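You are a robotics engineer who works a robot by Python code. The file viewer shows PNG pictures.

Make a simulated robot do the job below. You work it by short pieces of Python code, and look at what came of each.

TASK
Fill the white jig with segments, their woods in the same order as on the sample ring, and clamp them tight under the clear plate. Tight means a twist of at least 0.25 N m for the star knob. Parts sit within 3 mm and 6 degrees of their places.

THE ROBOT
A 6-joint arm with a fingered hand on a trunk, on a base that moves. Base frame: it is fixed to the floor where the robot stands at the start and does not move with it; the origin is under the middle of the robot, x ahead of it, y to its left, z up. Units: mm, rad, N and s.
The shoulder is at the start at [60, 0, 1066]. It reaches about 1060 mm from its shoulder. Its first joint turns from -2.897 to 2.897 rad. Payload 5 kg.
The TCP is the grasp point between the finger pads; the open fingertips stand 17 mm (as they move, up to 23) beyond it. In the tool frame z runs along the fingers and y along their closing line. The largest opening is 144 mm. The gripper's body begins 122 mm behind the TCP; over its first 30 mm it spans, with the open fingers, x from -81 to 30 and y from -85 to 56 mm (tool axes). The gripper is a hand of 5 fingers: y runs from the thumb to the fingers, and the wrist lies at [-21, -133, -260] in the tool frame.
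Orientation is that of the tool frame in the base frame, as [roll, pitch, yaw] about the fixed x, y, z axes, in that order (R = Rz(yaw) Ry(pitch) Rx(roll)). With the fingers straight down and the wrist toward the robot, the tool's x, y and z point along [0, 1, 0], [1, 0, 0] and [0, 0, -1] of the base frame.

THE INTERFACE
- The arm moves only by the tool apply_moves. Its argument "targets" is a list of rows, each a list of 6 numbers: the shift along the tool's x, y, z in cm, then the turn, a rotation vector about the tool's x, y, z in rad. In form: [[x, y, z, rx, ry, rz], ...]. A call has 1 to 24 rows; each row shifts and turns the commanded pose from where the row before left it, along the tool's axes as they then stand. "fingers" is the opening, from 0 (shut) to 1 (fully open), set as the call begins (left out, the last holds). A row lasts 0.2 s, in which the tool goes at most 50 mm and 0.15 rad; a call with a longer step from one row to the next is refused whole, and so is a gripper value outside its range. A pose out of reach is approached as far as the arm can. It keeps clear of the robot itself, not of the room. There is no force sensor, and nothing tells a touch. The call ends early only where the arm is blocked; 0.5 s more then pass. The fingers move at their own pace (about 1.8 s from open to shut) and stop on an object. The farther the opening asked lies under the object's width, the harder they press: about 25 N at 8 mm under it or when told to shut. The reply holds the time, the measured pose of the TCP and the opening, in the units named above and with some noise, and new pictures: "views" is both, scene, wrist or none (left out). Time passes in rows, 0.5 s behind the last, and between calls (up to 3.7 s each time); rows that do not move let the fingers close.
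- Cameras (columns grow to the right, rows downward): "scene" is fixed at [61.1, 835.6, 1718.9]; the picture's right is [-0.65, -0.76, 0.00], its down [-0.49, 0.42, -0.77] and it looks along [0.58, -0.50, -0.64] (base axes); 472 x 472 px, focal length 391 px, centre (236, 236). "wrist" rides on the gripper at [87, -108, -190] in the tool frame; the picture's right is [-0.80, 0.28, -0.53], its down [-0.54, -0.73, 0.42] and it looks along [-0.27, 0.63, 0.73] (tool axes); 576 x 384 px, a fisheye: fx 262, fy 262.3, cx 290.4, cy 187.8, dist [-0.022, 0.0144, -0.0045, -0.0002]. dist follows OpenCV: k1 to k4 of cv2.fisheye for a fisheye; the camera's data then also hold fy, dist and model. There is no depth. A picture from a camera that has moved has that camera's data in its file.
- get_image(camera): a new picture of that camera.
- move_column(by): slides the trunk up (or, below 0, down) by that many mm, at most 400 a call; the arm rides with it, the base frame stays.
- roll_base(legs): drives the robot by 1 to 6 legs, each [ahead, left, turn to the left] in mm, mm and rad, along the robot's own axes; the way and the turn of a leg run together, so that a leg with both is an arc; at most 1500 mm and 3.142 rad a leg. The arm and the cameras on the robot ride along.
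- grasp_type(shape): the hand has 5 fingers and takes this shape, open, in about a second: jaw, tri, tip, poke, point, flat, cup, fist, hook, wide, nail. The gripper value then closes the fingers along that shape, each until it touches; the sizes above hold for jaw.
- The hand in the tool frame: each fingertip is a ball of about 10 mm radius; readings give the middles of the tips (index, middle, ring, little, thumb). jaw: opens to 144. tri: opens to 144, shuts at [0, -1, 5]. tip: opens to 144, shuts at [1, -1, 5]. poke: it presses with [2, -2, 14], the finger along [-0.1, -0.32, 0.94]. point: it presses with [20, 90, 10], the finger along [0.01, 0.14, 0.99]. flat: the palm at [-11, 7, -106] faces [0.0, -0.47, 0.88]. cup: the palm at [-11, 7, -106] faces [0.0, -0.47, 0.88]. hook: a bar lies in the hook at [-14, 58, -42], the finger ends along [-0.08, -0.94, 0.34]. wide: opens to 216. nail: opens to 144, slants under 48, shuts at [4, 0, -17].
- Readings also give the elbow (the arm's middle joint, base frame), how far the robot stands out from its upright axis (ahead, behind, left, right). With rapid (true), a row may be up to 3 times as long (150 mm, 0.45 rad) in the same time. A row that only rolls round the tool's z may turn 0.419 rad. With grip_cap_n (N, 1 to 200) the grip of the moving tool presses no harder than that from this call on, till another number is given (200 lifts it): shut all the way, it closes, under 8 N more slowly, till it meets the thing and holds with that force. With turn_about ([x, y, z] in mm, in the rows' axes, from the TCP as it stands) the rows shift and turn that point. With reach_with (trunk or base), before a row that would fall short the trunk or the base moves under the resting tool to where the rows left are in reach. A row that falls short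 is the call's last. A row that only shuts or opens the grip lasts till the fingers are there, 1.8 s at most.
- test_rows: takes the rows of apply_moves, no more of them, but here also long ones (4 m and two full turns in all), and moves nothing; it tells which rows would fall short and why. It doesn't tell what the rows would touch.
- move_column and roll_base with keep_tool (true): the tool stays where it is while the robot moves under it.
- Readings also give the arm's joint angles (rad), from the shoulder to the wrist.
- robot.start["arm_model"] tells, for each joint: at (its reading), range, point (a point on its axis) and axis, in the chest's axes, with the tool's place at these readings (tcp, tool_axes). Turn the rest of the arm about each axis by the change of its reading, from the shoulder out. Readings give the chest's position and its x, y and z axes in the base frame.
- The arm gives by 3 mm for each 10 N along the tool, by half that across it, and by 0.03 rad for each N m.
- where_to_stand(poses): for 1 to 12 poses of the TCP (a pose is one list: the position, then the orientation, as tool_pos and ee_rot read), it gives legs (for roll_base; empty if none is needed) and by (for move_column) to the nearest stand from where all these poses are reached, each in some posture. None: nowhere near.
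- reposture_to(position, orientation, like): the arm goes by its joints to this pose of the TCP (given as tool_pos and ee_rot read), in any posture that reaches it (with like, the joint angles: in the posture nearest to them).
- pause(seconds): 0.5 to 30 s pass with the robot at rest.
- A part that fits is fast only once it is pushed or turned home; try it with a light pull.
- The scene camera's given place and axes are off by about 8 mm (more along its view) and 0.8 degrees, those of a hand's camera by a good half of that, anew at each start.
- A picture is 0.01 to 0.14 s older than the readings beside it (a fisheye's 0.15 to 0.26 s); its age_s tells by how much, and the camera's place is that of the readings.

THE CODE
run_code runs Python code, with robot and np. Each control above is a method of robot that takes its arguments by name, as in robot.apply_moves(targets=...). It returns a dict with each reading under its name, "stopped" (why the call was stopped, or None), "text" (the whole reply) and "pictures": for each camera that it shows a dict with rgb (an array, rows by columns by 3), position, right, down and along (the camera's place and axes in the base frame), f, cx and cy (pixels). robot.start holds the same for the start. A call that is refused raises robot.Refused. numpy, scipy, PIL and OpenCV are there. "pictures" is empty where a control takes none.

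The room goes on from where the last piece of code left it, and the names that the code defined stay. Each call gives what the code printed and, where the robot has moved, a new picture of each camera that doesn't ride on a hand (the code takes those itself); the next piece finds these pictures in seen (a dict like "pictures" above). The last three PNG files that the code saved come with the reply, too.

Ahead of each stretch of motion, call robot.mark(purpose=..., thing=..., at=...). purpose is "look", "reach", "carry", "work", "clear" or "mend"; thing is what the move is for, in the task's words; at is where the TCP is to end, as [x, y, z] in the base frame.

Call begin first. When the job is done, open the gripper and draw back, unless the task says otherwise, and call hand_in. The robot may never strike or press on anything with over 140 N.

Request:
begin()

```text
The code runs in /workdir/runs/start0.
time_s: 0.0
tool_pos: [503.3, -191.5, 1193.1]
ee_rot: [3.14, -0.001, 1.57]
gripper_width: 144.0
shape: jaw
fingertips: [[8.8, 81.0, 4.8], [-16.0, 82.4, 5.7], [-39.6, 82.5, 0.0], [-60.3, 79.8, -26.8], [0.0, -82.4, 3.0]]
joint angles: [0.604, -0.208, 0.0, 1.791, 0.068, 1.225, -1.056]
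elbow: [30.4, 20.5, 1418.7]
trunk travel left (down, up): [-475.0, 115.0]
robot x, y, heading: [-3.7, -3.6, 0.001]
stands out: [611.0, 319.0, 319.0, 319.0]
chest position: [0.7, -0.3, 1065.3]
chest axes: [[1.0, 0.0, -0.0004], [0.0, 1.0, 0.0], [0.0004, 0.0, 1.0]]
at 0 s; pictures: scene
```

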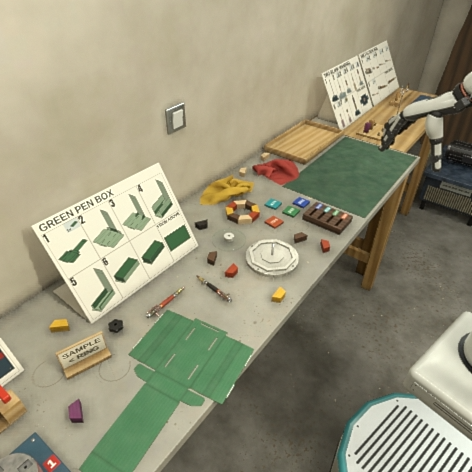

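```python
import json
from PIL import Image
s=robot.start
for k,v in s.items():
    if k not in('pictures',): print(k, v if k!='text' else '')
print(s['pictures'].keys())
for c in s['pictures']:
    print({k:v for k,v in s['pictures'][c].items() if k!='rgb'})
r=robot.get_image(camera='scene'); im=r['pictures']['scene']['rgb']
Image.fromarray(im).crop((150,150,380,330)).resize((1380,1080),Image.LANCZOS).save('a.png')
r=robot.get_image(camera='wrist'); print({k:v for k,v in r['pictures']['wrist'].items() if k!='rgb'})
Image.fromarray(r['pictures']['wrist']['rgb']).resize((1152,768),Image.LANCZOS).save('b.png')
```

```text
stopped None
text 
time_s 0.0
tool_pos [503.3, -191.5, 1193.1]
ee_rot [3.14, -0.001, 1.57]
gripper_width 144.0
shape jaw
fingertips [[8.8, 81.0, 4.8], [-16.0, 82.4, 5.7], [-39.6, 82.5, 0.0], [-60.3, 79.8, -26.8], [0.0, -82.4, 3.0]]
joint angles [0.604, -0.208, 0.0, 1.791, 0.068, 1.225, -1.056]
elbow [30.4, 20.5, 1418.7]
trunk travel left (down, up) [-475.0, 115.0]
robot x, y, heading [-3.7, -3.6, 0.001]
stands out [611.0, 319.0, 319.0, 319.0]
chest position [0.7, -0.3, 1065.3]
chest axes [[1.0, 0.0, -0.0004], [0.0, 1.0, 0.0], [0.0004, 0.0, 1.0]]
arm_model {'at': [0.60388, -0.20822, 0.0, 1.79001, 0.06877, 1.22505, -1.0554], 'range': [[-2.86234, 2.86234], [-1.46608, 2.05949], [0.0, 0.0], [0.03491, 2.56563], [-2.86234, 2.86234], [-2.86234, 2.86234], [-3.00197, 3.00197]], 'point': [[59.7, 0.0, -171.4], [59.6, 0.0, 0.3], [41.5, 12.5, 104.1], [30.8, 19.8, 354.4], [139.2, -55.0, 392.2], [368.8, -213.4, 389.1], [411.0, -213.4, 333.3]], 'axis': [[0.0004, 0.0, -1.0], [0.5678, 0.8231, 0.0002], [0.0, 0.0, 0.0], [0.5678, 0.8231, 0.0002], [0.8231, -0.5678, -0.0108], [0.9028, 0.4267, 0.0543], [0.6022, -0.0001, -0.7984]], 'slides': [False, False, False, False, False, False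, False], 'tcp': [502.3, -192.1, 129.0], 'tool_axes': [[0.0001, 1.0, -0.0001], [1.0, -0.0001, 0.0004], [0.0004, -0.0001, -1.0]]}
dict_keys(['scene', 'wrist'])
{'position': array([  61.1,  835.6, 1718.9]), 'right': array([-0.6514, -0.7587,  0.    ]), 'down': array([-0.4869,  0.418 , -0.7669]), 'along': array([ 0.5819, -0.4995, -0.6418]), 'f': 391.0, 'cx': 236.0, 'cy': 236.0, 'age_s': 0.085}
{'position': array([ 396.9, -103.2, 1383.2]), 'right': array([ 0.2863, -0.7954,  0.5342]), 'down': array([-0.7248, -0.5445, -0.4222]), 'along': array([ 0.6267, -0.2663, -0.7323]), 'f': 262.0, 'cx': 290.4, 'cy': 187.8, 'fy': 262.3, 'dist': array([-0.022 ,  0.0144, -0.0045, -0.0002]), 'model': 'fisheye', 'age_s': 0.243}
{'position': array([ 396.9, -103.2, 1383.2]), 'right': array([ 0.2863, -0.7954,  0.5342]), 'down': array([-0.7248, -0.5445, -0.4222]), 'along': array([ 0.6267, -0.2663, -0.7323]), 'f': 262.0, 'cx': 290.4, 'cy': 187.8, 'fy': 262.3, 'dist': array([-0.022 ,  0.0144, -0.0045, -0.0002]), 'model': 'fisheye', 'age_s': 0.243}
at 0 s; pictures: a.png, b.png
```

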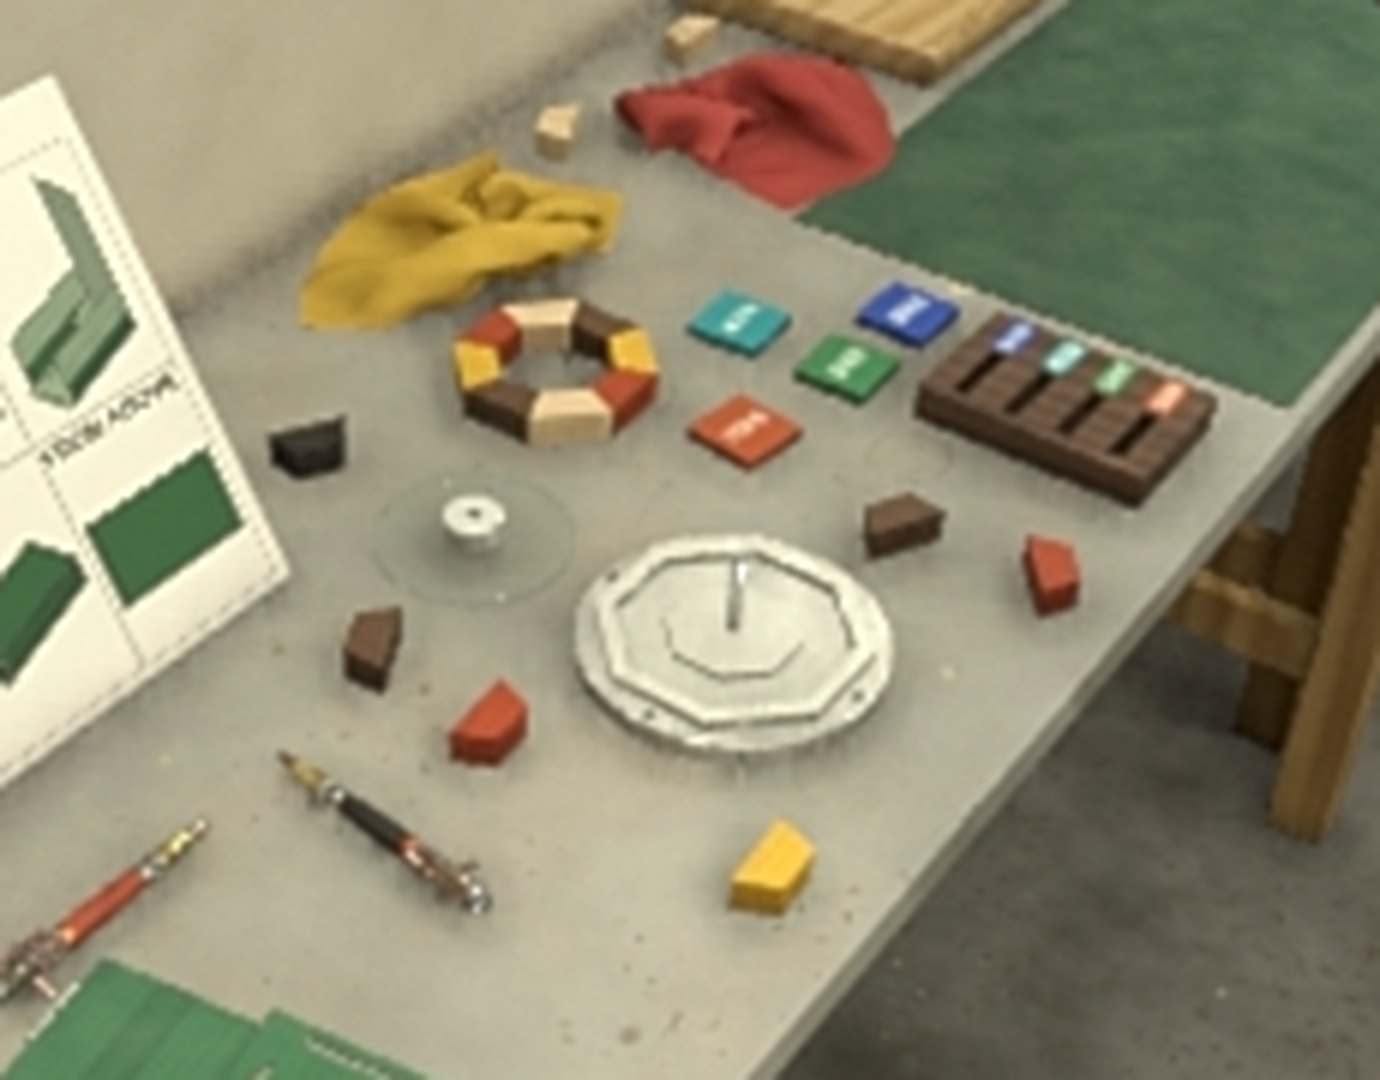

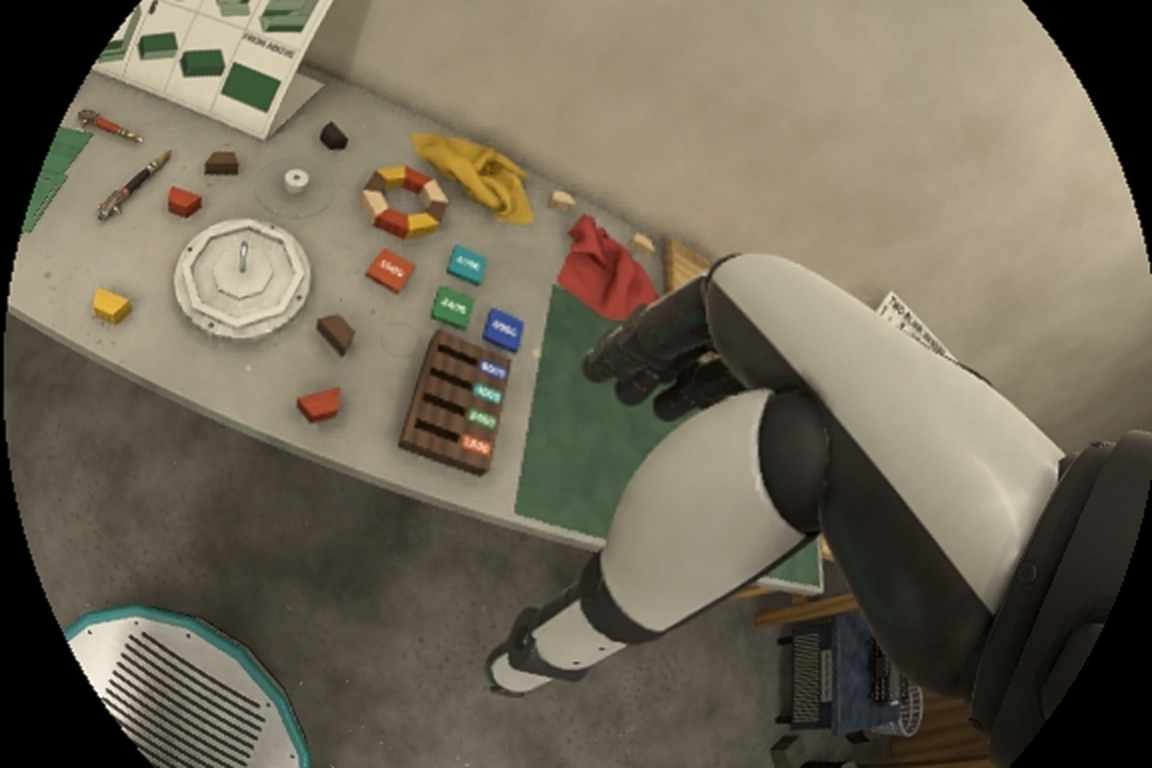

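```python
import cv2
from scipy.spatial.transform import Rotation as Rot
def grab(cam,n=6):
    ims=[];
    for i in range(n):
        r=robot.get_image(camera=cam); p=r['pictures'][cam]; ims.append(p['rgb'].astype(float))
    p=dict(p); p['rgb']=np.clip(np.mean(ims,0),0,255).astype(np.uint8); p['r']={k:v for k,v in r.items() if k!='pictures'}
    return p
def crop(p,box,name,s=6):
    im=Image.fromarray(p['rgb']).crop(box); im=im.resize((im.width*s,im.height*s),Image.BICUBIC); im.save(name)
S0=grab('scene',10); W0=grab('wrist',10)
print(W0['r'])
crop(S0,(0,270,200,472),'a.png',6)
crop(S0,(190,140,360,310),'b.png',7)
crop(W0,(20,40,340,250),'c.png',5)
```

```text
{'stopped': None, 'text': 'taken', 'taken': ''}
at 0 s; pictures: a.png, b.png, c.png
```

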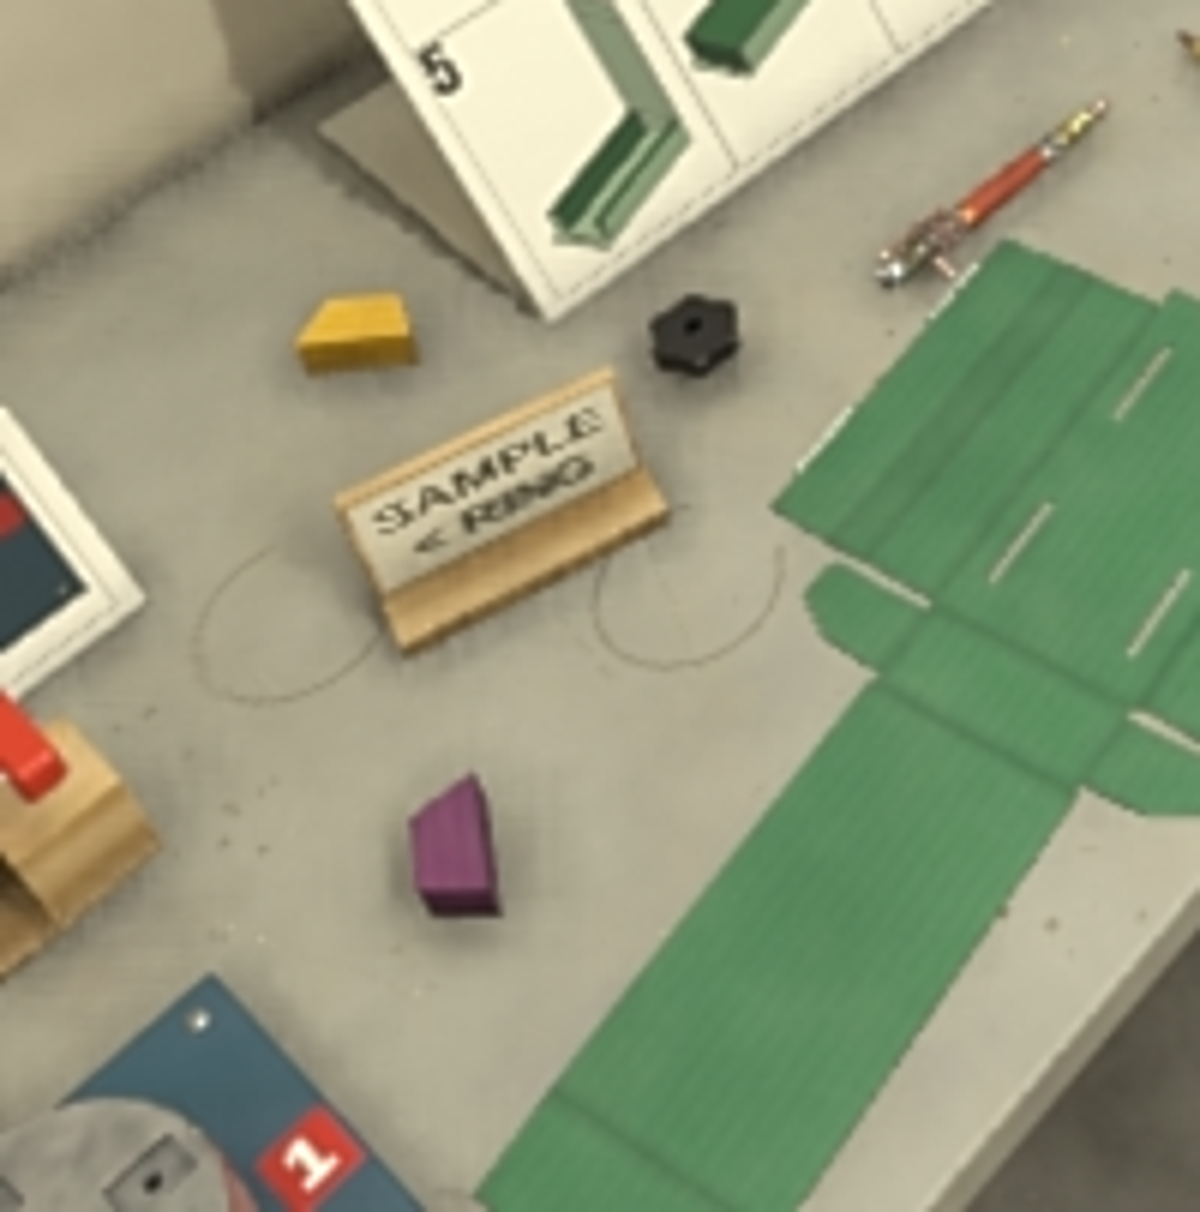

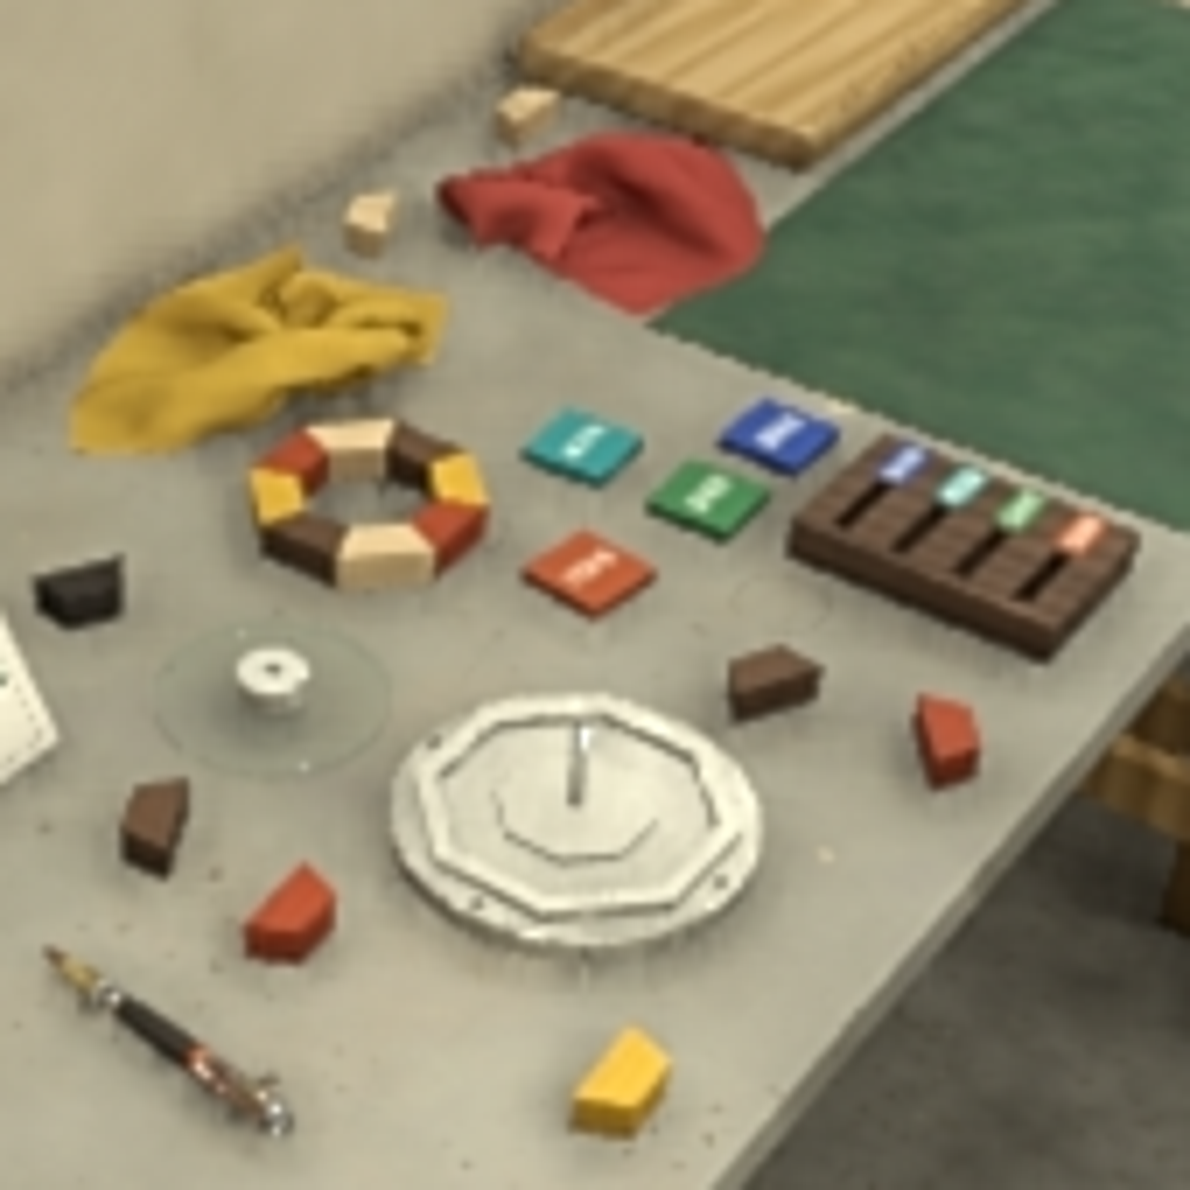

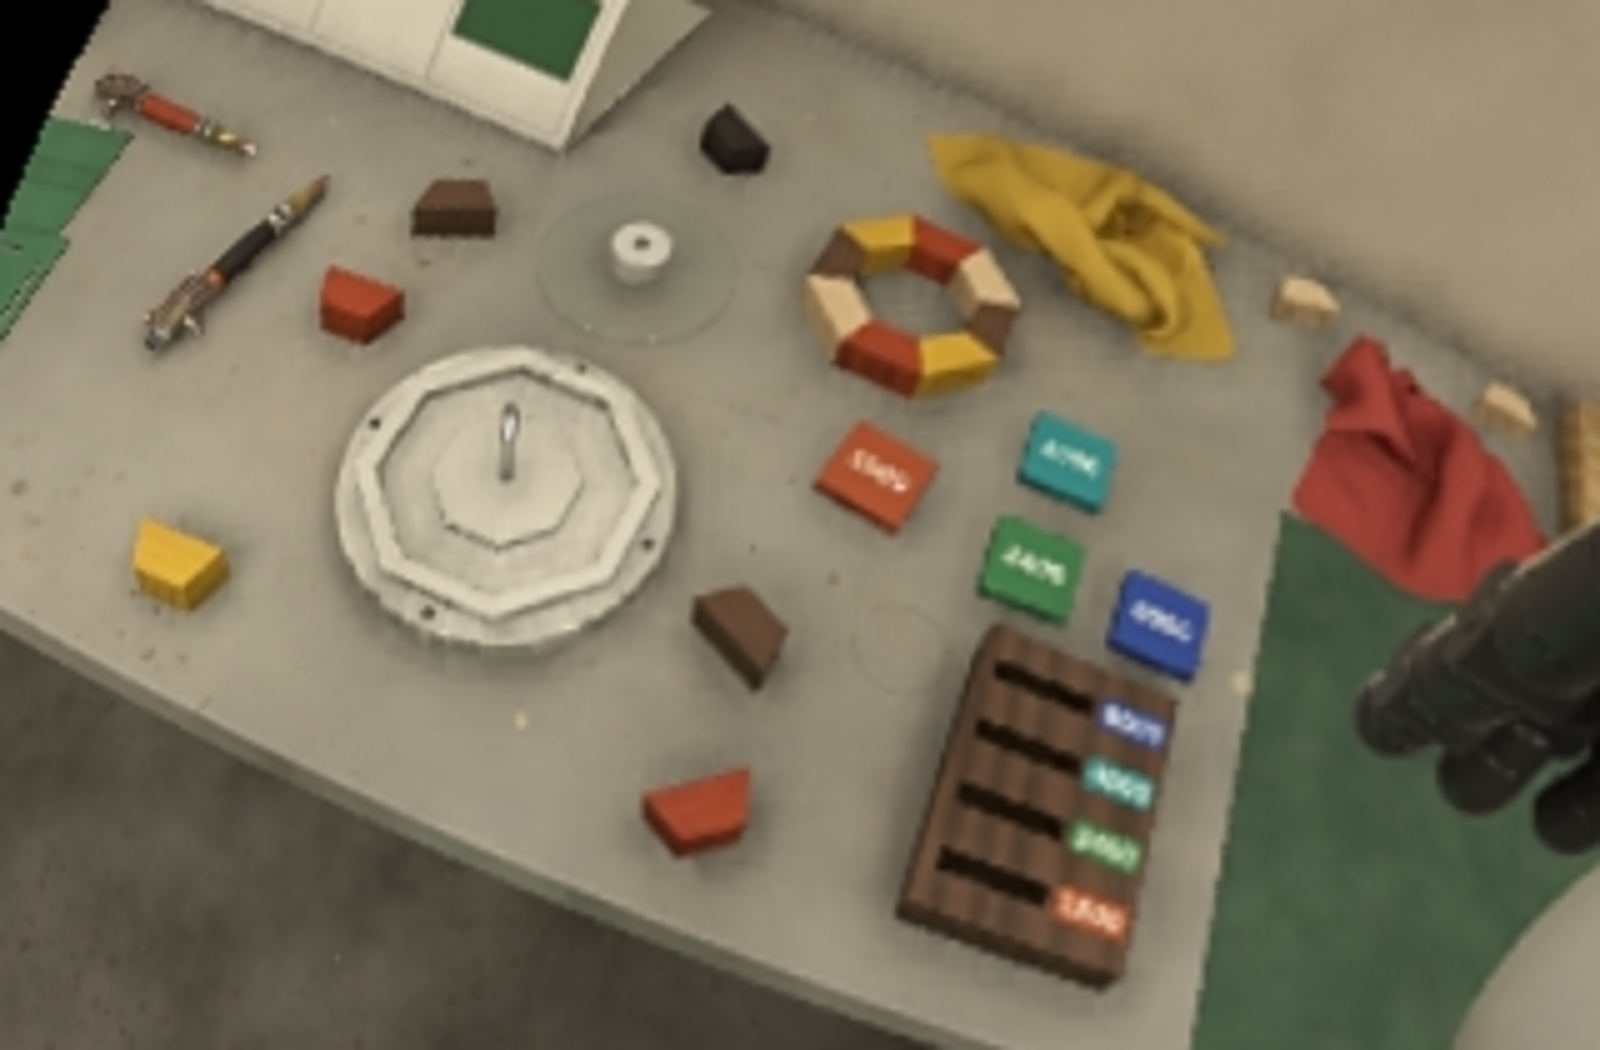

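```python
def camR(p): return np.array([p['right'],p['down'],p['along']],float).T
def ortho(R):
    u,_,v=np.linalg.svd(R); return u@v
def ray(p,uv):
    u,v=uv
    if p.get('model')=='fisheye':
        x=(u-p['cx'])/p['f']; y=(v-p['cy'])/p['fy']; td=np.hypot(x,y); t=td; k=p['dist']
        for i in range(20): t=td/(1+k[0]*t**2+k[1]*t**4+k[2]*t**6+k[3]*t**8)
        d=np.array([x/td*np.sin(t),y/td*np.sin(t),np.cos(t)])
    else:
        d=np.array([(u-p['cx'])/p['f'],(v-p['cy'])/p['f'],1]); d/=np.linalg.norm(d)
    return ortho(camR(p))@d
def proj(p,X):
    X=np.asarray(X,float); c=(X-p['position'])@ortho(camR(p))
    if p.get('model')=='fisheye':
        r=np.hypot(c[...,0],c[...,1])+1e-12; t=np.arctan2(r,c[...,2]); k=p['dist']
        td=t*(1+k[0]*t**2+k[1]*t**4+k[2]*t**6+k[3]*t**8)
        return np.stack([p['cx']+p['f']*td*c[...,0]/r,p['cy']+p['fy']*td*c[...,1]/r],-1)
    return np.stack([p['cx']+p['f']*c[...,0]/c[...,2],p['cy']+p['f']*c[...,1]/c[...,2]],-1)
def onz(p,uv,z):
    d=ray(p,uv); return p['position']+d*(z-p['position'][2])/d[2]
def tri(obs):
    A=np.zeros((3,3));b=np.zeros(3)
    for p,uv in obs:
        d=ray(p,uv);M=np.eye(3)-np.outer(d,d);A+=M;b+=M@p['position']
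    X=np.linalg.solve(A,b)
    return X,[np.round(proj(p,X)-uv,1) for p,uv in obs]
def sb(x,y): return (190+(x+.5)/7-.5,140+(y+.5)/7-.5)
def wc(x,y): return (20+(x+.5)/5-.5,40+(y+.5)/5-.5)
pairs={'studbase':(sb(575,803),wc(507,478)),'studtop':(sb(582,725),wc(511,407)),'hub':(sb(274,668),wc(641,244)),
'h1':(sb(434,742),wc(581,369)),'h2':(sb(477,904),wc(375,424)),'h3':(sb(721,882),wc(428,612)),'spot':(sb(826,855),wc(521,720)),
'pen':(sb(48,950),wc(326,178)),'redtile':(sb(590,569),wc(878,473)),'bluetile':(sb(780,432),wc(1160,622)),'matcorner':(sb(645,324),wc(1284,511)),
'cream1':(sb(371,210),wc(1308,293)),'cream2':(sb(527,101),wc(1508,402)),'spot2':(sb(843,409),wc(1240,682)),'spot3':(sb(215,873),wc(425,262)),'rack':(sb(1046,660),wc(904,916))}
for k,(a,b) in pairs.items():
    X,e=tri([(S0,a),(W0,b)]); print(k,X.round(1),e)
```

```text
studbase [691.  139.6 859. ] [array([0.7, 0.8]), array([ 0.6, -1.3])]
studtop [691.2 140.5 908.6] [array([0.4, 0.5]), array([ 0.4, -0.7])]
hub [851.1 187.4 864. ] [array([0.6, 1. ]), array([ 0.8, -1.2])]
h1 [768.6 157.1 854.6] [array([0.6, 0.8]), array([ 0.7, -1.2])]
h2 [674.2 216.5 855. ] [array([0.8, 1. ]), array([ 0.8, -1.5])]
h3 [614.2 123.4 855.6] [array([0.6, 0.6]), array([ 0.5, -1.1])]
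spot [605.6  60.3 840. ] [array([0.5, 0.4]), array([ 0.3, -0.8])]
pen [778.3 376.2 848.8] [array([1.1, 1.6]), array([ 1.1, -1.9])]
redtile [823.9  -1.6 848.4] [array([0.2, 0.3]), array([ 0.3, -0.5])]
bluetile [ 845.9 -170.5  848.4] [array([-0.1, -0.1]), array([-0.1,  0.1])]
matcorner [ 981.3 -203.3  840. ] [array([-0.1, -0.2]), array([-0.2,  0.2])]
cream1 [1154.7 -140.5  862.7] [array([0. , 0.1]), array([ 0.1, -0.1])]
cream2 [1189.3 -305.1  866.9] [array([-0.1, -0.2]), array([-0.2,  0.2])]
spot2 [ 848.5 -226.3  839.2] [array([-0.3, -0.4]), array([-0.4,  0.6])]
spot3 [776.3 284.5 841.1] [array([0.8, 1.2]), array([ 0.9, -1.5])]
rack [ 631.1 -133.8  838. ] [array([0.1, 0.1]), array([ 0.1, -0.2])]
at 0 s; pictures: none, as the robot has not moved
```

```python
from PIL import ImageDraw
def topview(p,z,xr,yr,s=2,grid=50,name=None,gain=1.0):
    # image up = +x, image left = +y
    xs=np.arange(xr[1],xr[0],-1/s); ys=np.arange(yr[1],yr[0],-1/s)
    X,Y=np.meshgrid(xs,ys,indexing='ij'); P=np.stack([X,Y,np.full_like(X,z)],-1)
    uv=proj(p,P).astype(np.float32)
    im=cv2.remap(p['rgb'],uv[...,0],uv[...,1],cv2.INTER_CUBIC)
    im=Image.fromarray(np.clip(im*gain,0,255).astype(np.uint8)); d=ImageDraw.Draw(im)
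    if grid:
        for x in np.arange(np.ceil(xr[0]/grid)*grid,xr[1],grid):
            d.text((2,(xr[1]-x)*s-5),str(int(x)),fill=(0,0,255))
            for y in np.arange(np.ceil(yr[0]/grid)*grid,yr[1],grid):
                u=(yr[1]-y)*s;v=(xr[1]-x)*s; d.line((u-3,v,u+3,v),fill=(0,255,255)); d.line((u,v-3,u,v+3),fill=(0,255,255))
        for y in np.arange(np.ceil(yr[0]/grid)*grid,yr[1],grid): d.text(((yr[1]-y)*s-8,2),str(int(y)),fill=(0,0,255))
    if name: im.save(name)
    return im
topview(S0,860,(450,1300),(-450,950),1.2,name='a.png')
topview(W0,860,(520,1250),(-380,420),1.8,name='b.png')
topview(S0,860,(520,1250),(-380,420),1.8,name='c.png')
```

```text
at 0 s; pictures: a.png, b.png, c.png
```

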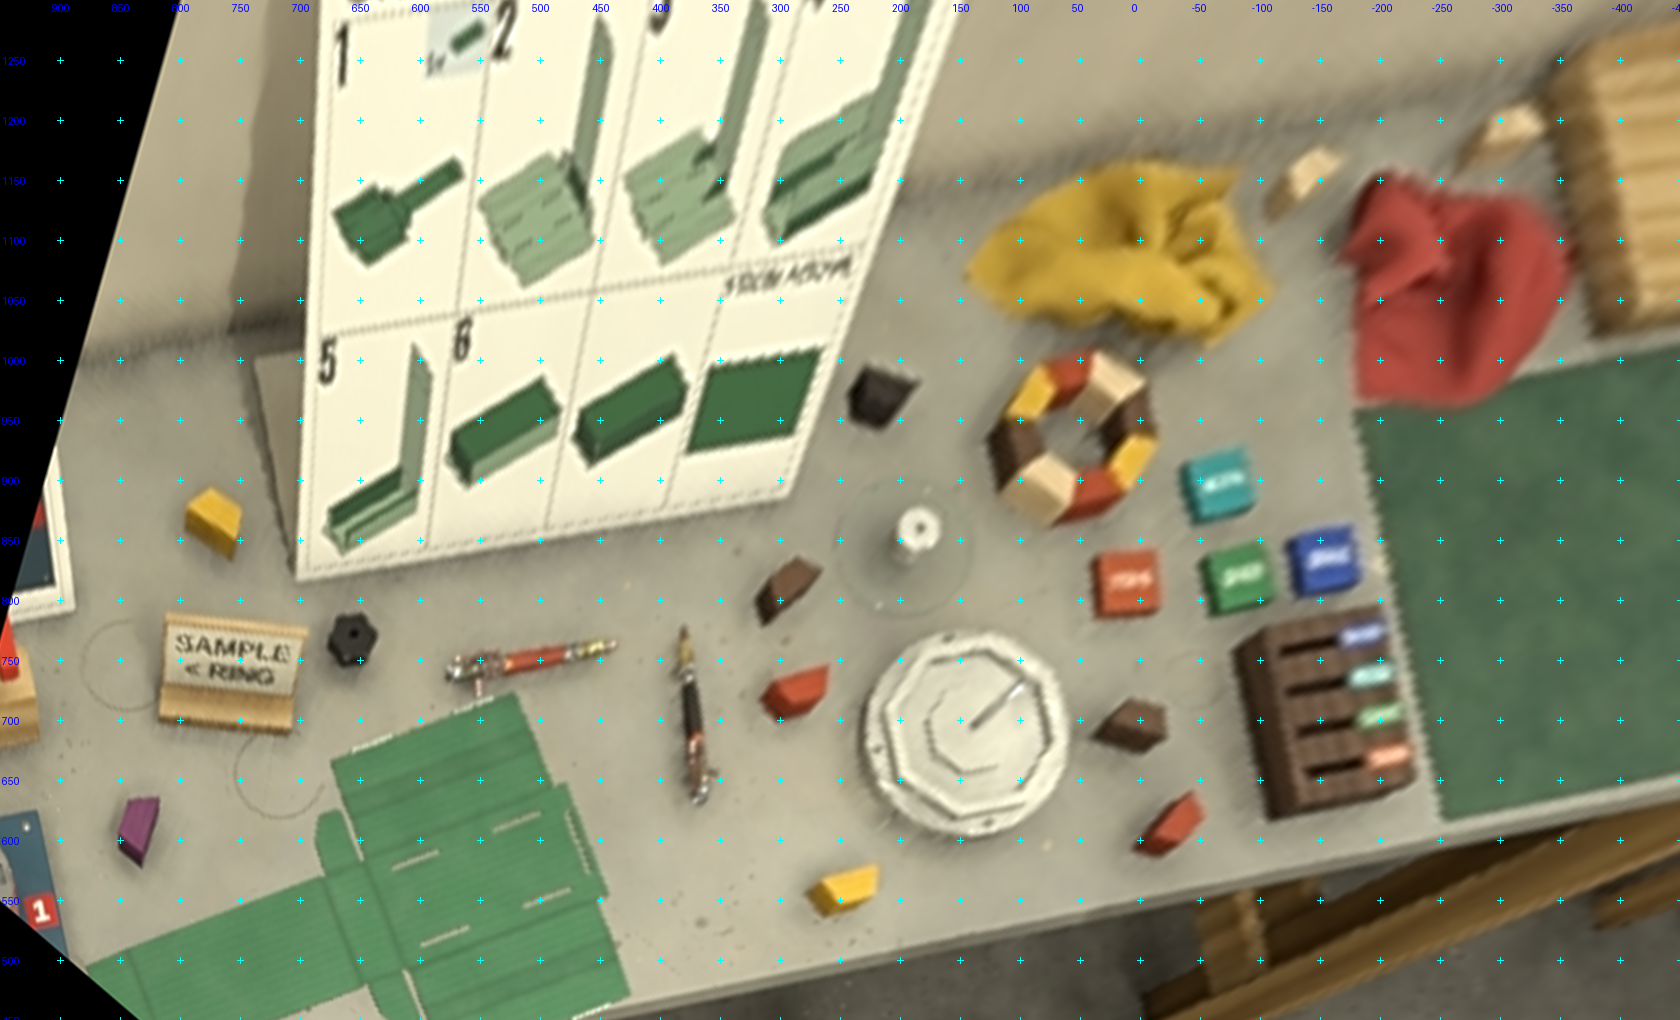

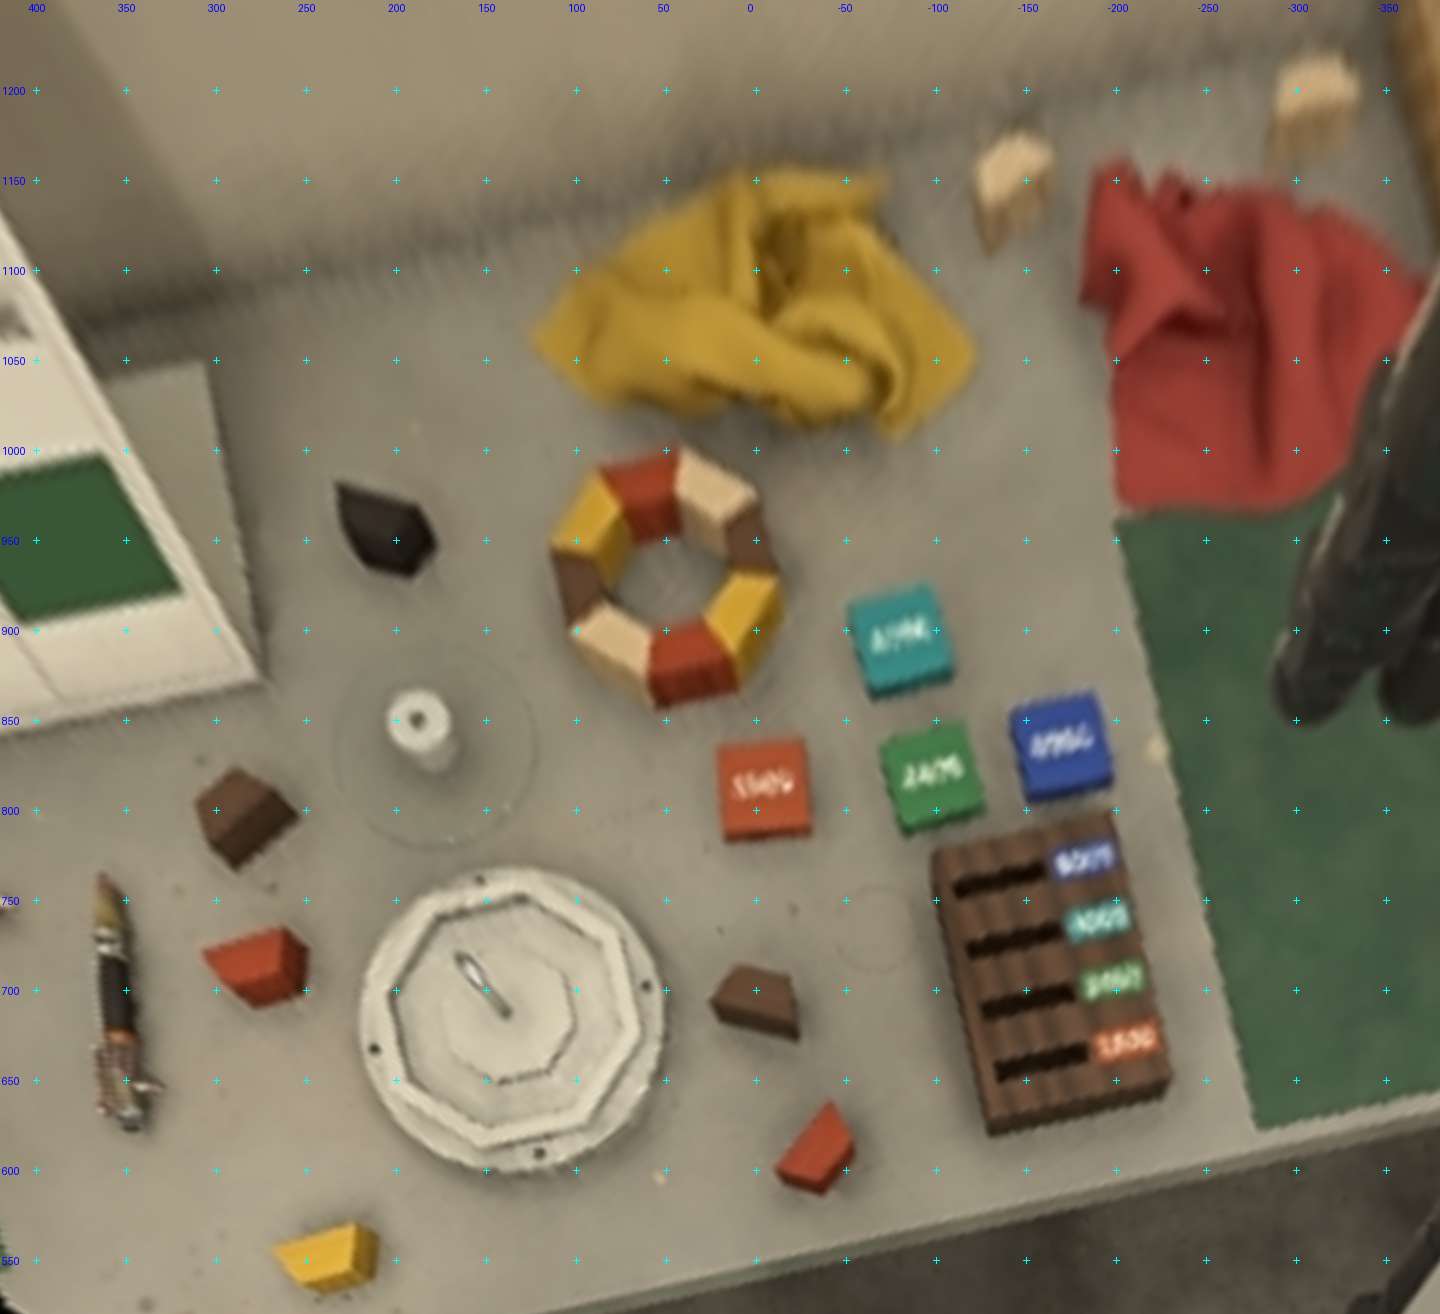

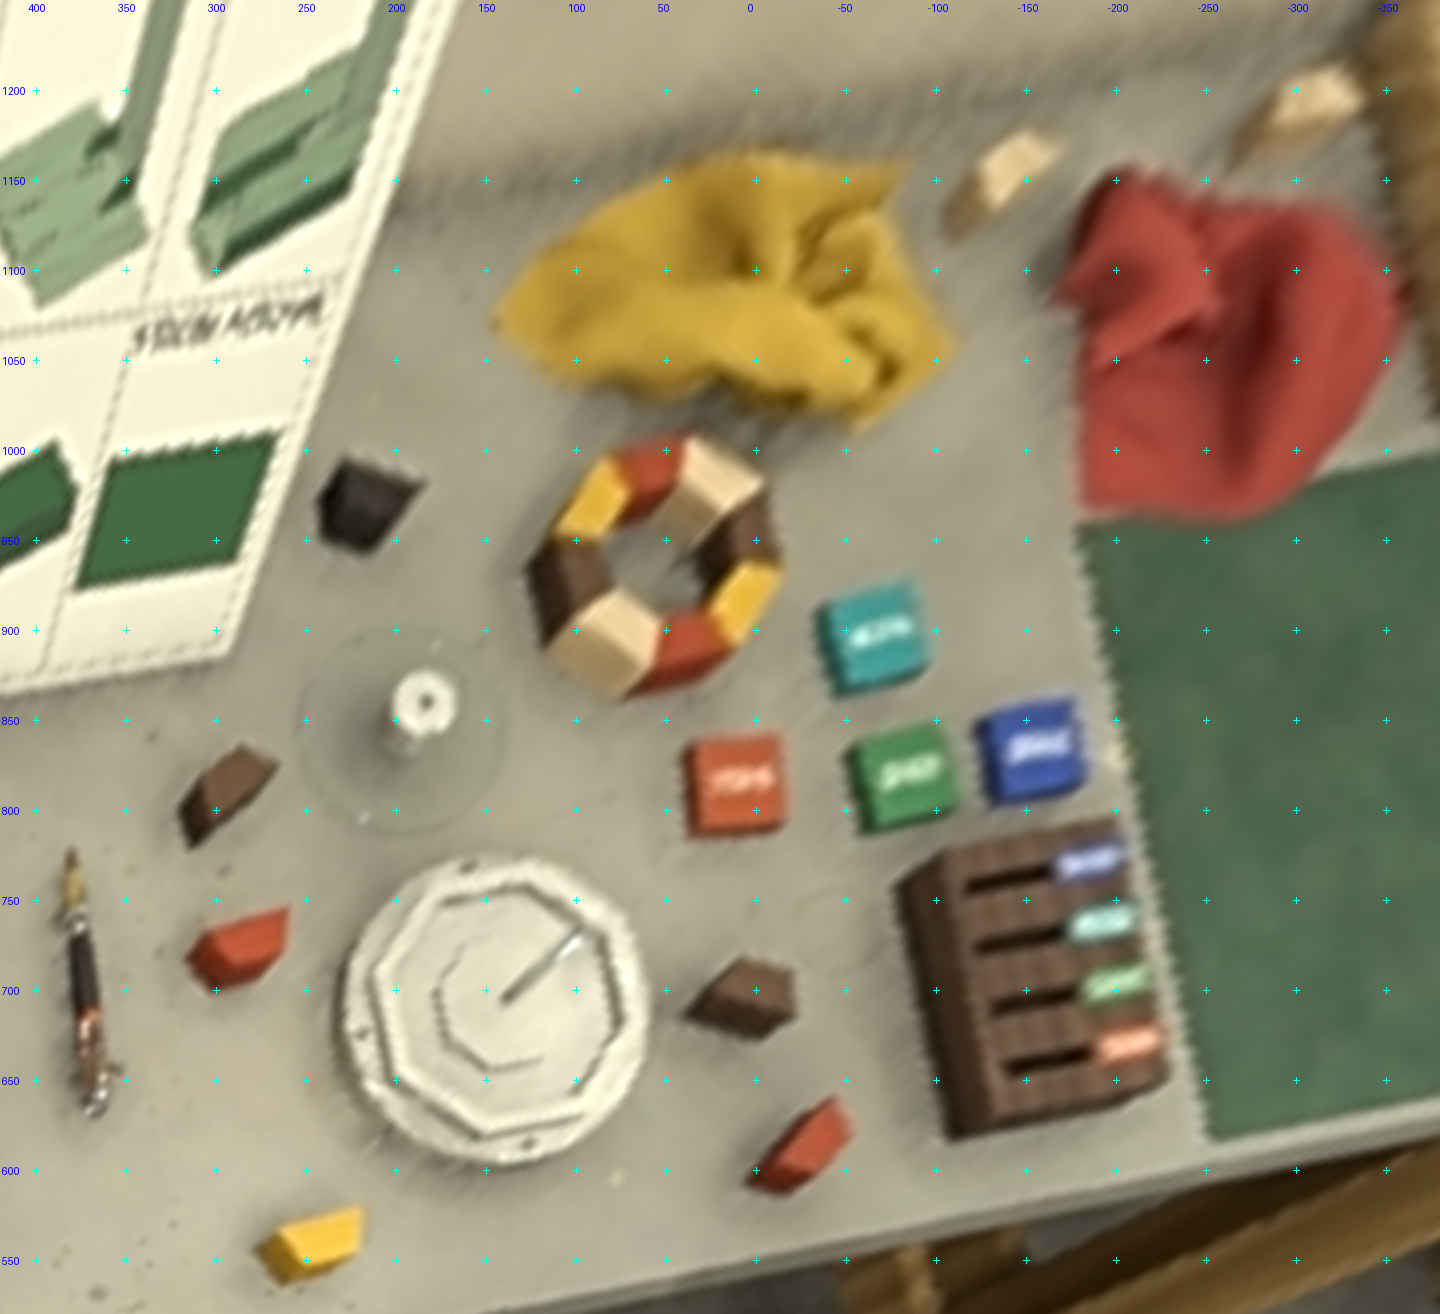

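```python
from scipy.optimize import least_squares
AM=robot.start['arm_model']
q0=np.array(AM['at']);PT=np.array(AM['point']);AX=np.array(AM['axis']);RNG=np.array(AM['range'])
TCP0=np.array(AM['tcp']);TR0=ortho(np.array(AM['tool_axes']).T)
def fk(q,full=False):
    R=np.eye(3);t=np.zeros(3);pts=[]
    for i in range(7):
        pts.append(R@PT[i]+t)
        if i==2: continue
        Ri=Rot.from_rotvec(AX[i]/np.linalg.norm(AX[i])*(q[i]-q0[i])).as_matrix()
        t=t+R@(PT[i]-Ri@PT[i]);R=R@Ri
    if full: return R@TCP0+t,R@TR0,pts
    return R@TCP0+t,R@TR0
IDX=[0,1,3,4,5,6]
def ik(p,R,chest,head,qs):
    Rz=Rot.from_euler('z',head).as_matrix(); pl=Rz.T@(np.array(p)-chest);Rl=Rz.T@R
    def f(x):
        q=np.zeros(7);q[IDX]=x;a,B=fk(q)
        return np.r_[a-pl,200*Rot.from_matrix(B@Rl.T).as_rotvec()]
    x0=np.clip(np.array(qs)[IDX],RNG[IDX,0]+1e-3,RNG[IDX,1]-1e-3)
    s=least_squares(f,x0,bounds=(RNG[IDX,0],RNG[IDX,1]),xtol=1e-6,ftol=1e-6,max_nfev=40)
    q=np.zeros(7);q[IDX]=s.x
    return q,np.linalg.norm(s.fun)
def Rdown(a,tx=0,ty=0):
    # a: heading (deg) of tool y (thumb->fingers) in the base frame; tx,ty: tilts about the tool's x,y (deg)
    a=np.radians(a); y=np.array([np.cos(a),np.sin(a),0]);z=np.array([0,0,-1.]);x=np.cross(y,z)
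    return np.array([x,y,z]).T@Rot.from_euler('x',tx,degrees=True).as_matrix()@Rot.from_euler('y',ty,degrees=True).as_matrix()
nv=np.array([.971,.238]);tv=np.array([-.238,.971])
for nm,(n,t) in {'R':(200,-300),'L':(200,200)}.items():
    b=n*nv+t*tv; print(nm,b)
    ch=np.r_[b,1065]
    for sg in(1,-1):
        q=q0.copy()
        for a in range(0,300*sg,20*sg):
            q,e=ik([691,140,875],Rdown(a),ch,0,q)
            print(a,q.round(2),round(e,1))
            if e>5:break
topview(W0,861,(1090,1270),(-380,-90),4,name='a.png',grid=20)
topview(S0,861,(1090,1270),(-380,-90),4,name='b.png',grid=20)
crop(S0,(360,60,472,200),'c.png',8)
```

```text
R [ 265.6 -243.7]
0 [-1.    0.22  0.    2.15 -1.19  0.75  1.59] 0.0
20 [-0.91  0.16  0.    2.23 -1.18  0.43  1.4 ] 0.0
40 [-0.79  0.14  0.    2.26 -0.54  0.13  0.55] 0.0
60 [-0.68  0.17  0.    2.21 -2.07 -0.3   1.94] 0.0
80 [-0.6   0.25  0.    2.11 -1.96 -0.61  1.66] 0.0
100 [-0.56  0.34  0.    1.97 -1.99 -0.91  1.54] 0.0
120 [-0.55  0.45  0.    1.81 -2.03 -1.2   1.46] 0.0
140 [-0.58  0.56  0.    1.64 -2.06 -1.47  1.38] 0.0
160 [-0.62  0.65  0.    1.48 -2.09 -1.72  1.31] 0.0
180 [-0.68  0.73  0.    1.35 -2.12 -1.93  1.21] 0.0
200 [-0.75  0.78  0.    1.26 -2.19 -2.1   1.07] 0.0
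220 [-0.82  0.8   0.    1.24 -2.31 -2.18  0.87] 0.0
240 [-0.89  0.77  0.    1.28 -2.5  -2.14  0.6 ] 0.0
260 [-0.95  0.71  0.    1.38 -2.73 -2.01  0.29] 0.0
280 [-0.99  0.7   0.    1.41 -2.86 -1.97  0.02] 19.3
0 [-1.    0.22  0.    2.15 -1.19  0.75  1.59] 0.0
-20 [-1.05  0.31  0.    2.02 -1.14  1.05  1.71] 0.0
-40 [-1.07  0.42  0.    1.86 -1.09  1.33  1.8 ] 0.0
-60 [-1.05  0.53  0.    1.69 -1.04  1.58  1.88] 0.0
-80 [-1.01  0.63  0.    1.52 -0.99  1.82  1.97] 0.0
-100 [-0.95  0.71  0.    1.38 -0.93  2.01  2.09] 0.0
-120 [-0.89  0.77  0.    1.28 -0.84  2.14  2.26] 0.0
-140 [-0.82  0.8   0.    1.24 -0.69  2.18  2.49] 0.0
-160 [-0.75  0.78  0.    1.26 -0.48  2.1   2.78] 0.0
-180 [-0.67  0.77  0.    1.31 -0.27  2.01  3.  ] 13.0
L [146.6 241.8]
0 [ 0.34  0.09  0.    2.32  1.    0.27 -1.39] 0.0
20 [ 0.43  0.16  0.    2.23  0.92  0.58 -1.83] 0.0
40 [ 0.48  0.26  0.    2.1   0.71  0.88 -2.11] 0.0
60 [ 0.48  0.36  0.    1.94  0.49  1.15 -2.36] 0.0
80 [ 0.46  0.47  0.    1.78  0.27  1.41 -2.61] 0.0
100 [ 0.41  0.56  0.    1.64  0.05  1.64 -2.87] 0.0
120 [ 0.32  0.6   0.    1.55 -0.16  1.74 -3.  ] 21.6
0 [ 0.34  0.09  0.    2.32  1.    0.27 -1.39] 0.0
-20 [ 0.21  0.06  0.    2.36  2.4  -0.13 -2.23] 0.0
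-40 [ 0.09  0.08  0.    2.33  2.13 -0.45 -1.42] 0.0
-60 [-0.01  0.15  0.    2.24  2.33 -0.77 -1.09] 0.0
-80 [-0.06  0.25  0.    2.11  2.57 -1.06 -0.81] 0.0
-100 [-0.07  0.35  0.    1.96  2.81 -1.32 -0.55] 0.0
-120 [-0.07  0.39  0.    1.94  2.86 -1.39 -0.24] 30.4
at 0 s; pictures: a.png, b.png, c.png
```

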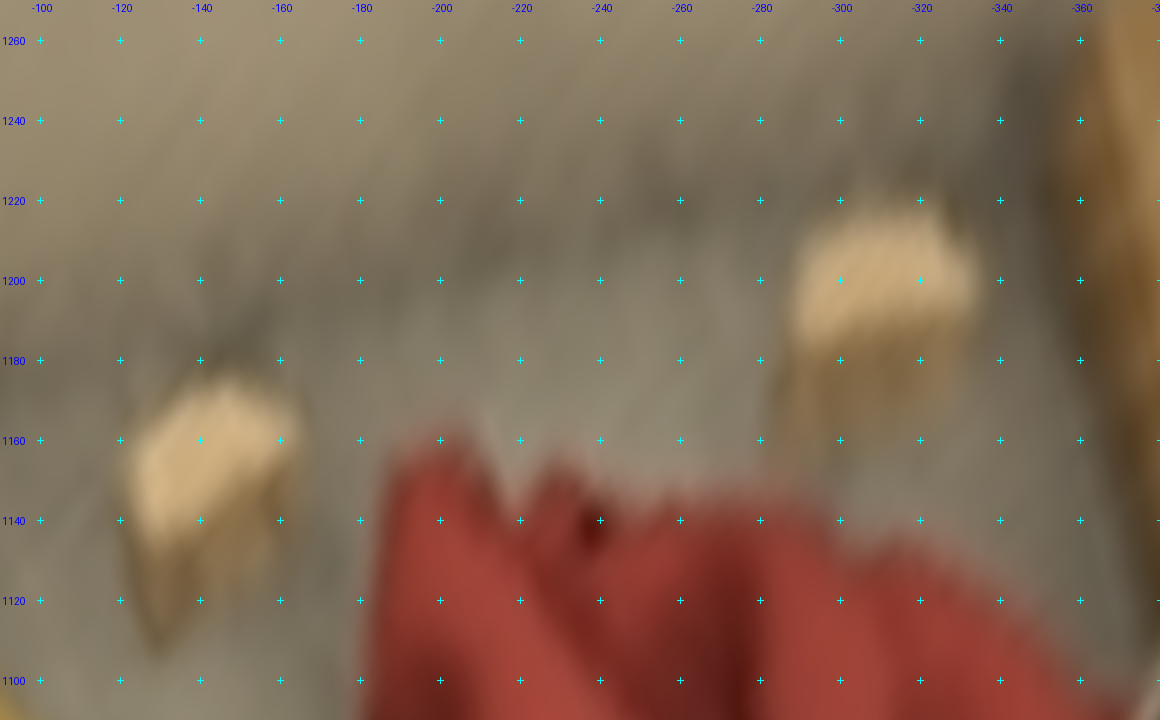

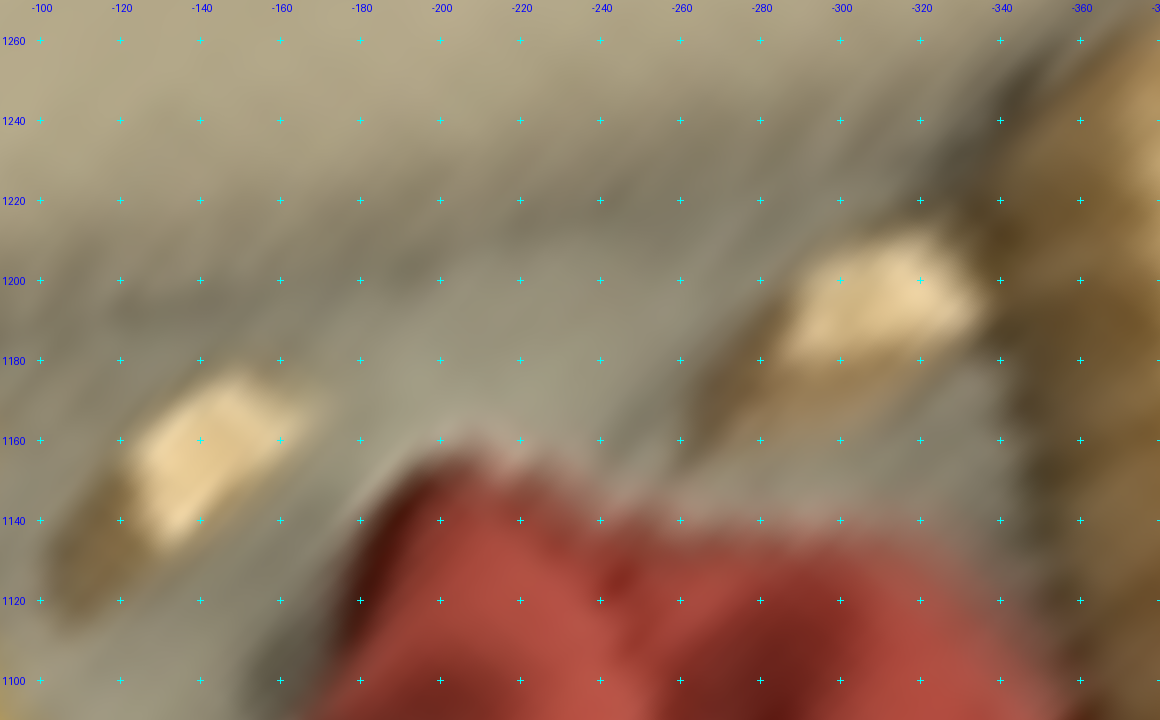

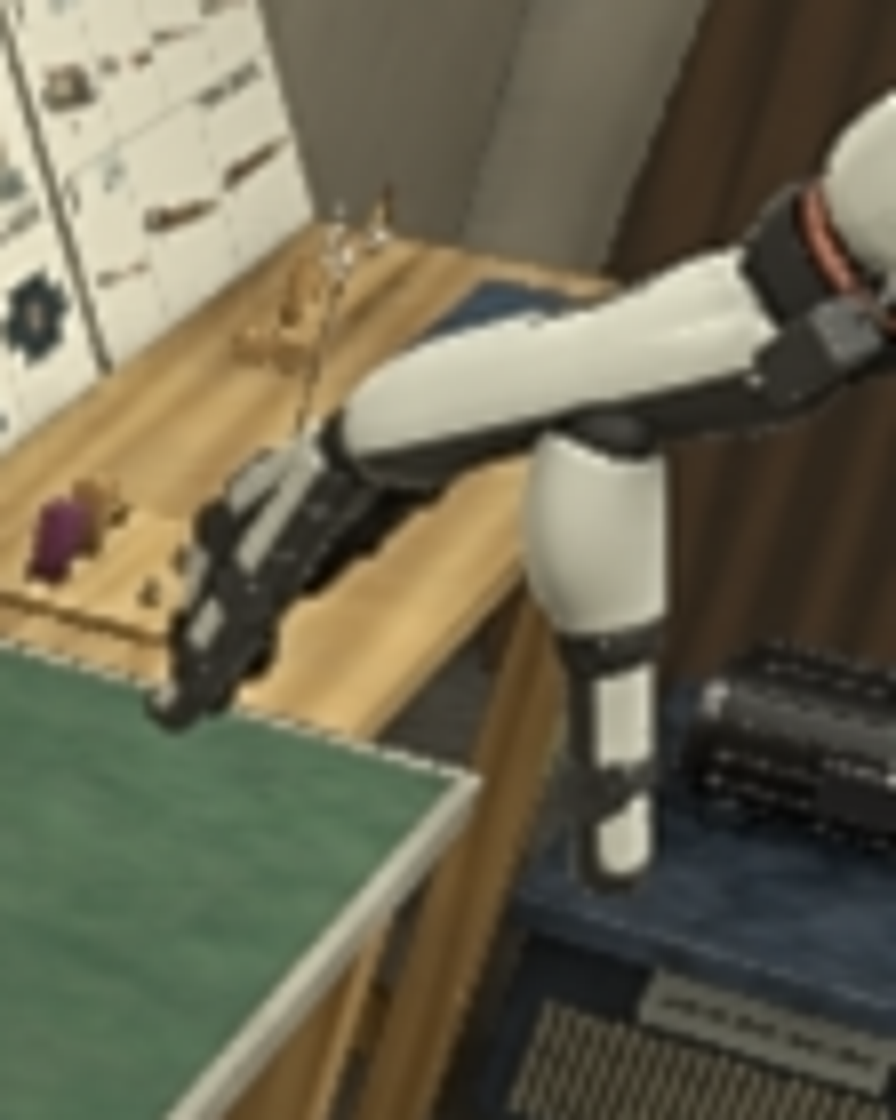

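```python
def eul(R): return list(Rot.from_matrix(R).as_euler('xyz'))
print(onz(S0,(368,288),0),onz(S0,(404,212),0))
poses=[[1190,-308,858]+eul(Rdown(15,0,0)),[1155,-143,858]+eul(Rdown(40,0,0)),[691,190,875]+eul(Rdown(-76)),[691,90,875]+eul(Rdown(103)),[812,290,858]+eul(Rdown(40))]
print(robot.where_to_stand(poses=[[float(v) for v in p] for p in poses])['text'])
robot.mark(purpose='reach',thing='first segment',at=[697,0,960])
r=robot.grasp_type(shape='tip'); print(r['text'])
W1=grab('wrist',4);S1=grab('scene',6)
crop(W1,(0,0,576,384),'a.png',2);crop(S1,(360,60,472,200),'c.png',8)
```

```text
[ 748.0147695  -782.38275965    0.        ] [ 1020.40831093 -1624.71960245     0.        ]
legs: [[450.0, -225.0, 0.0]]
by: 100.0
time_s: 0.9
tool_pos: [503.1, -191.6, 1193.4]
ee_rot: [3.14, 0.0, 1.568]
gripper_width: 140.0
shape: tip
fingertips: [[0.7, 75.8, 6.3], [-12.2, -4.6, -59.6], [-36.4, -10.3, -76.1], [-52.1, -12.5, -80.8], [0.0, -82.4, 3.0]]
joint angles: [0.604, -0.209, 0.0, 1.791, 0.068, 1.223, -1.054]
elbow: [30.4, 20.5, 1418.7]
trunk travel left (down, up): [-475.0, 115.0]
robot x, y, heading: [-3.7, -3.6, 0.001]
stands out: [592.0, 319.0, 319.0, 319.0]
chest position: [0.6, -0.3, 1065.3]
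chest axes: [[1.0, 0.0, -0.0003], [0.0, 1.0, 0.0], [0.0003, 0.0, 1.0]]
at 1 s; pictures: scene, a.png, c.png
```

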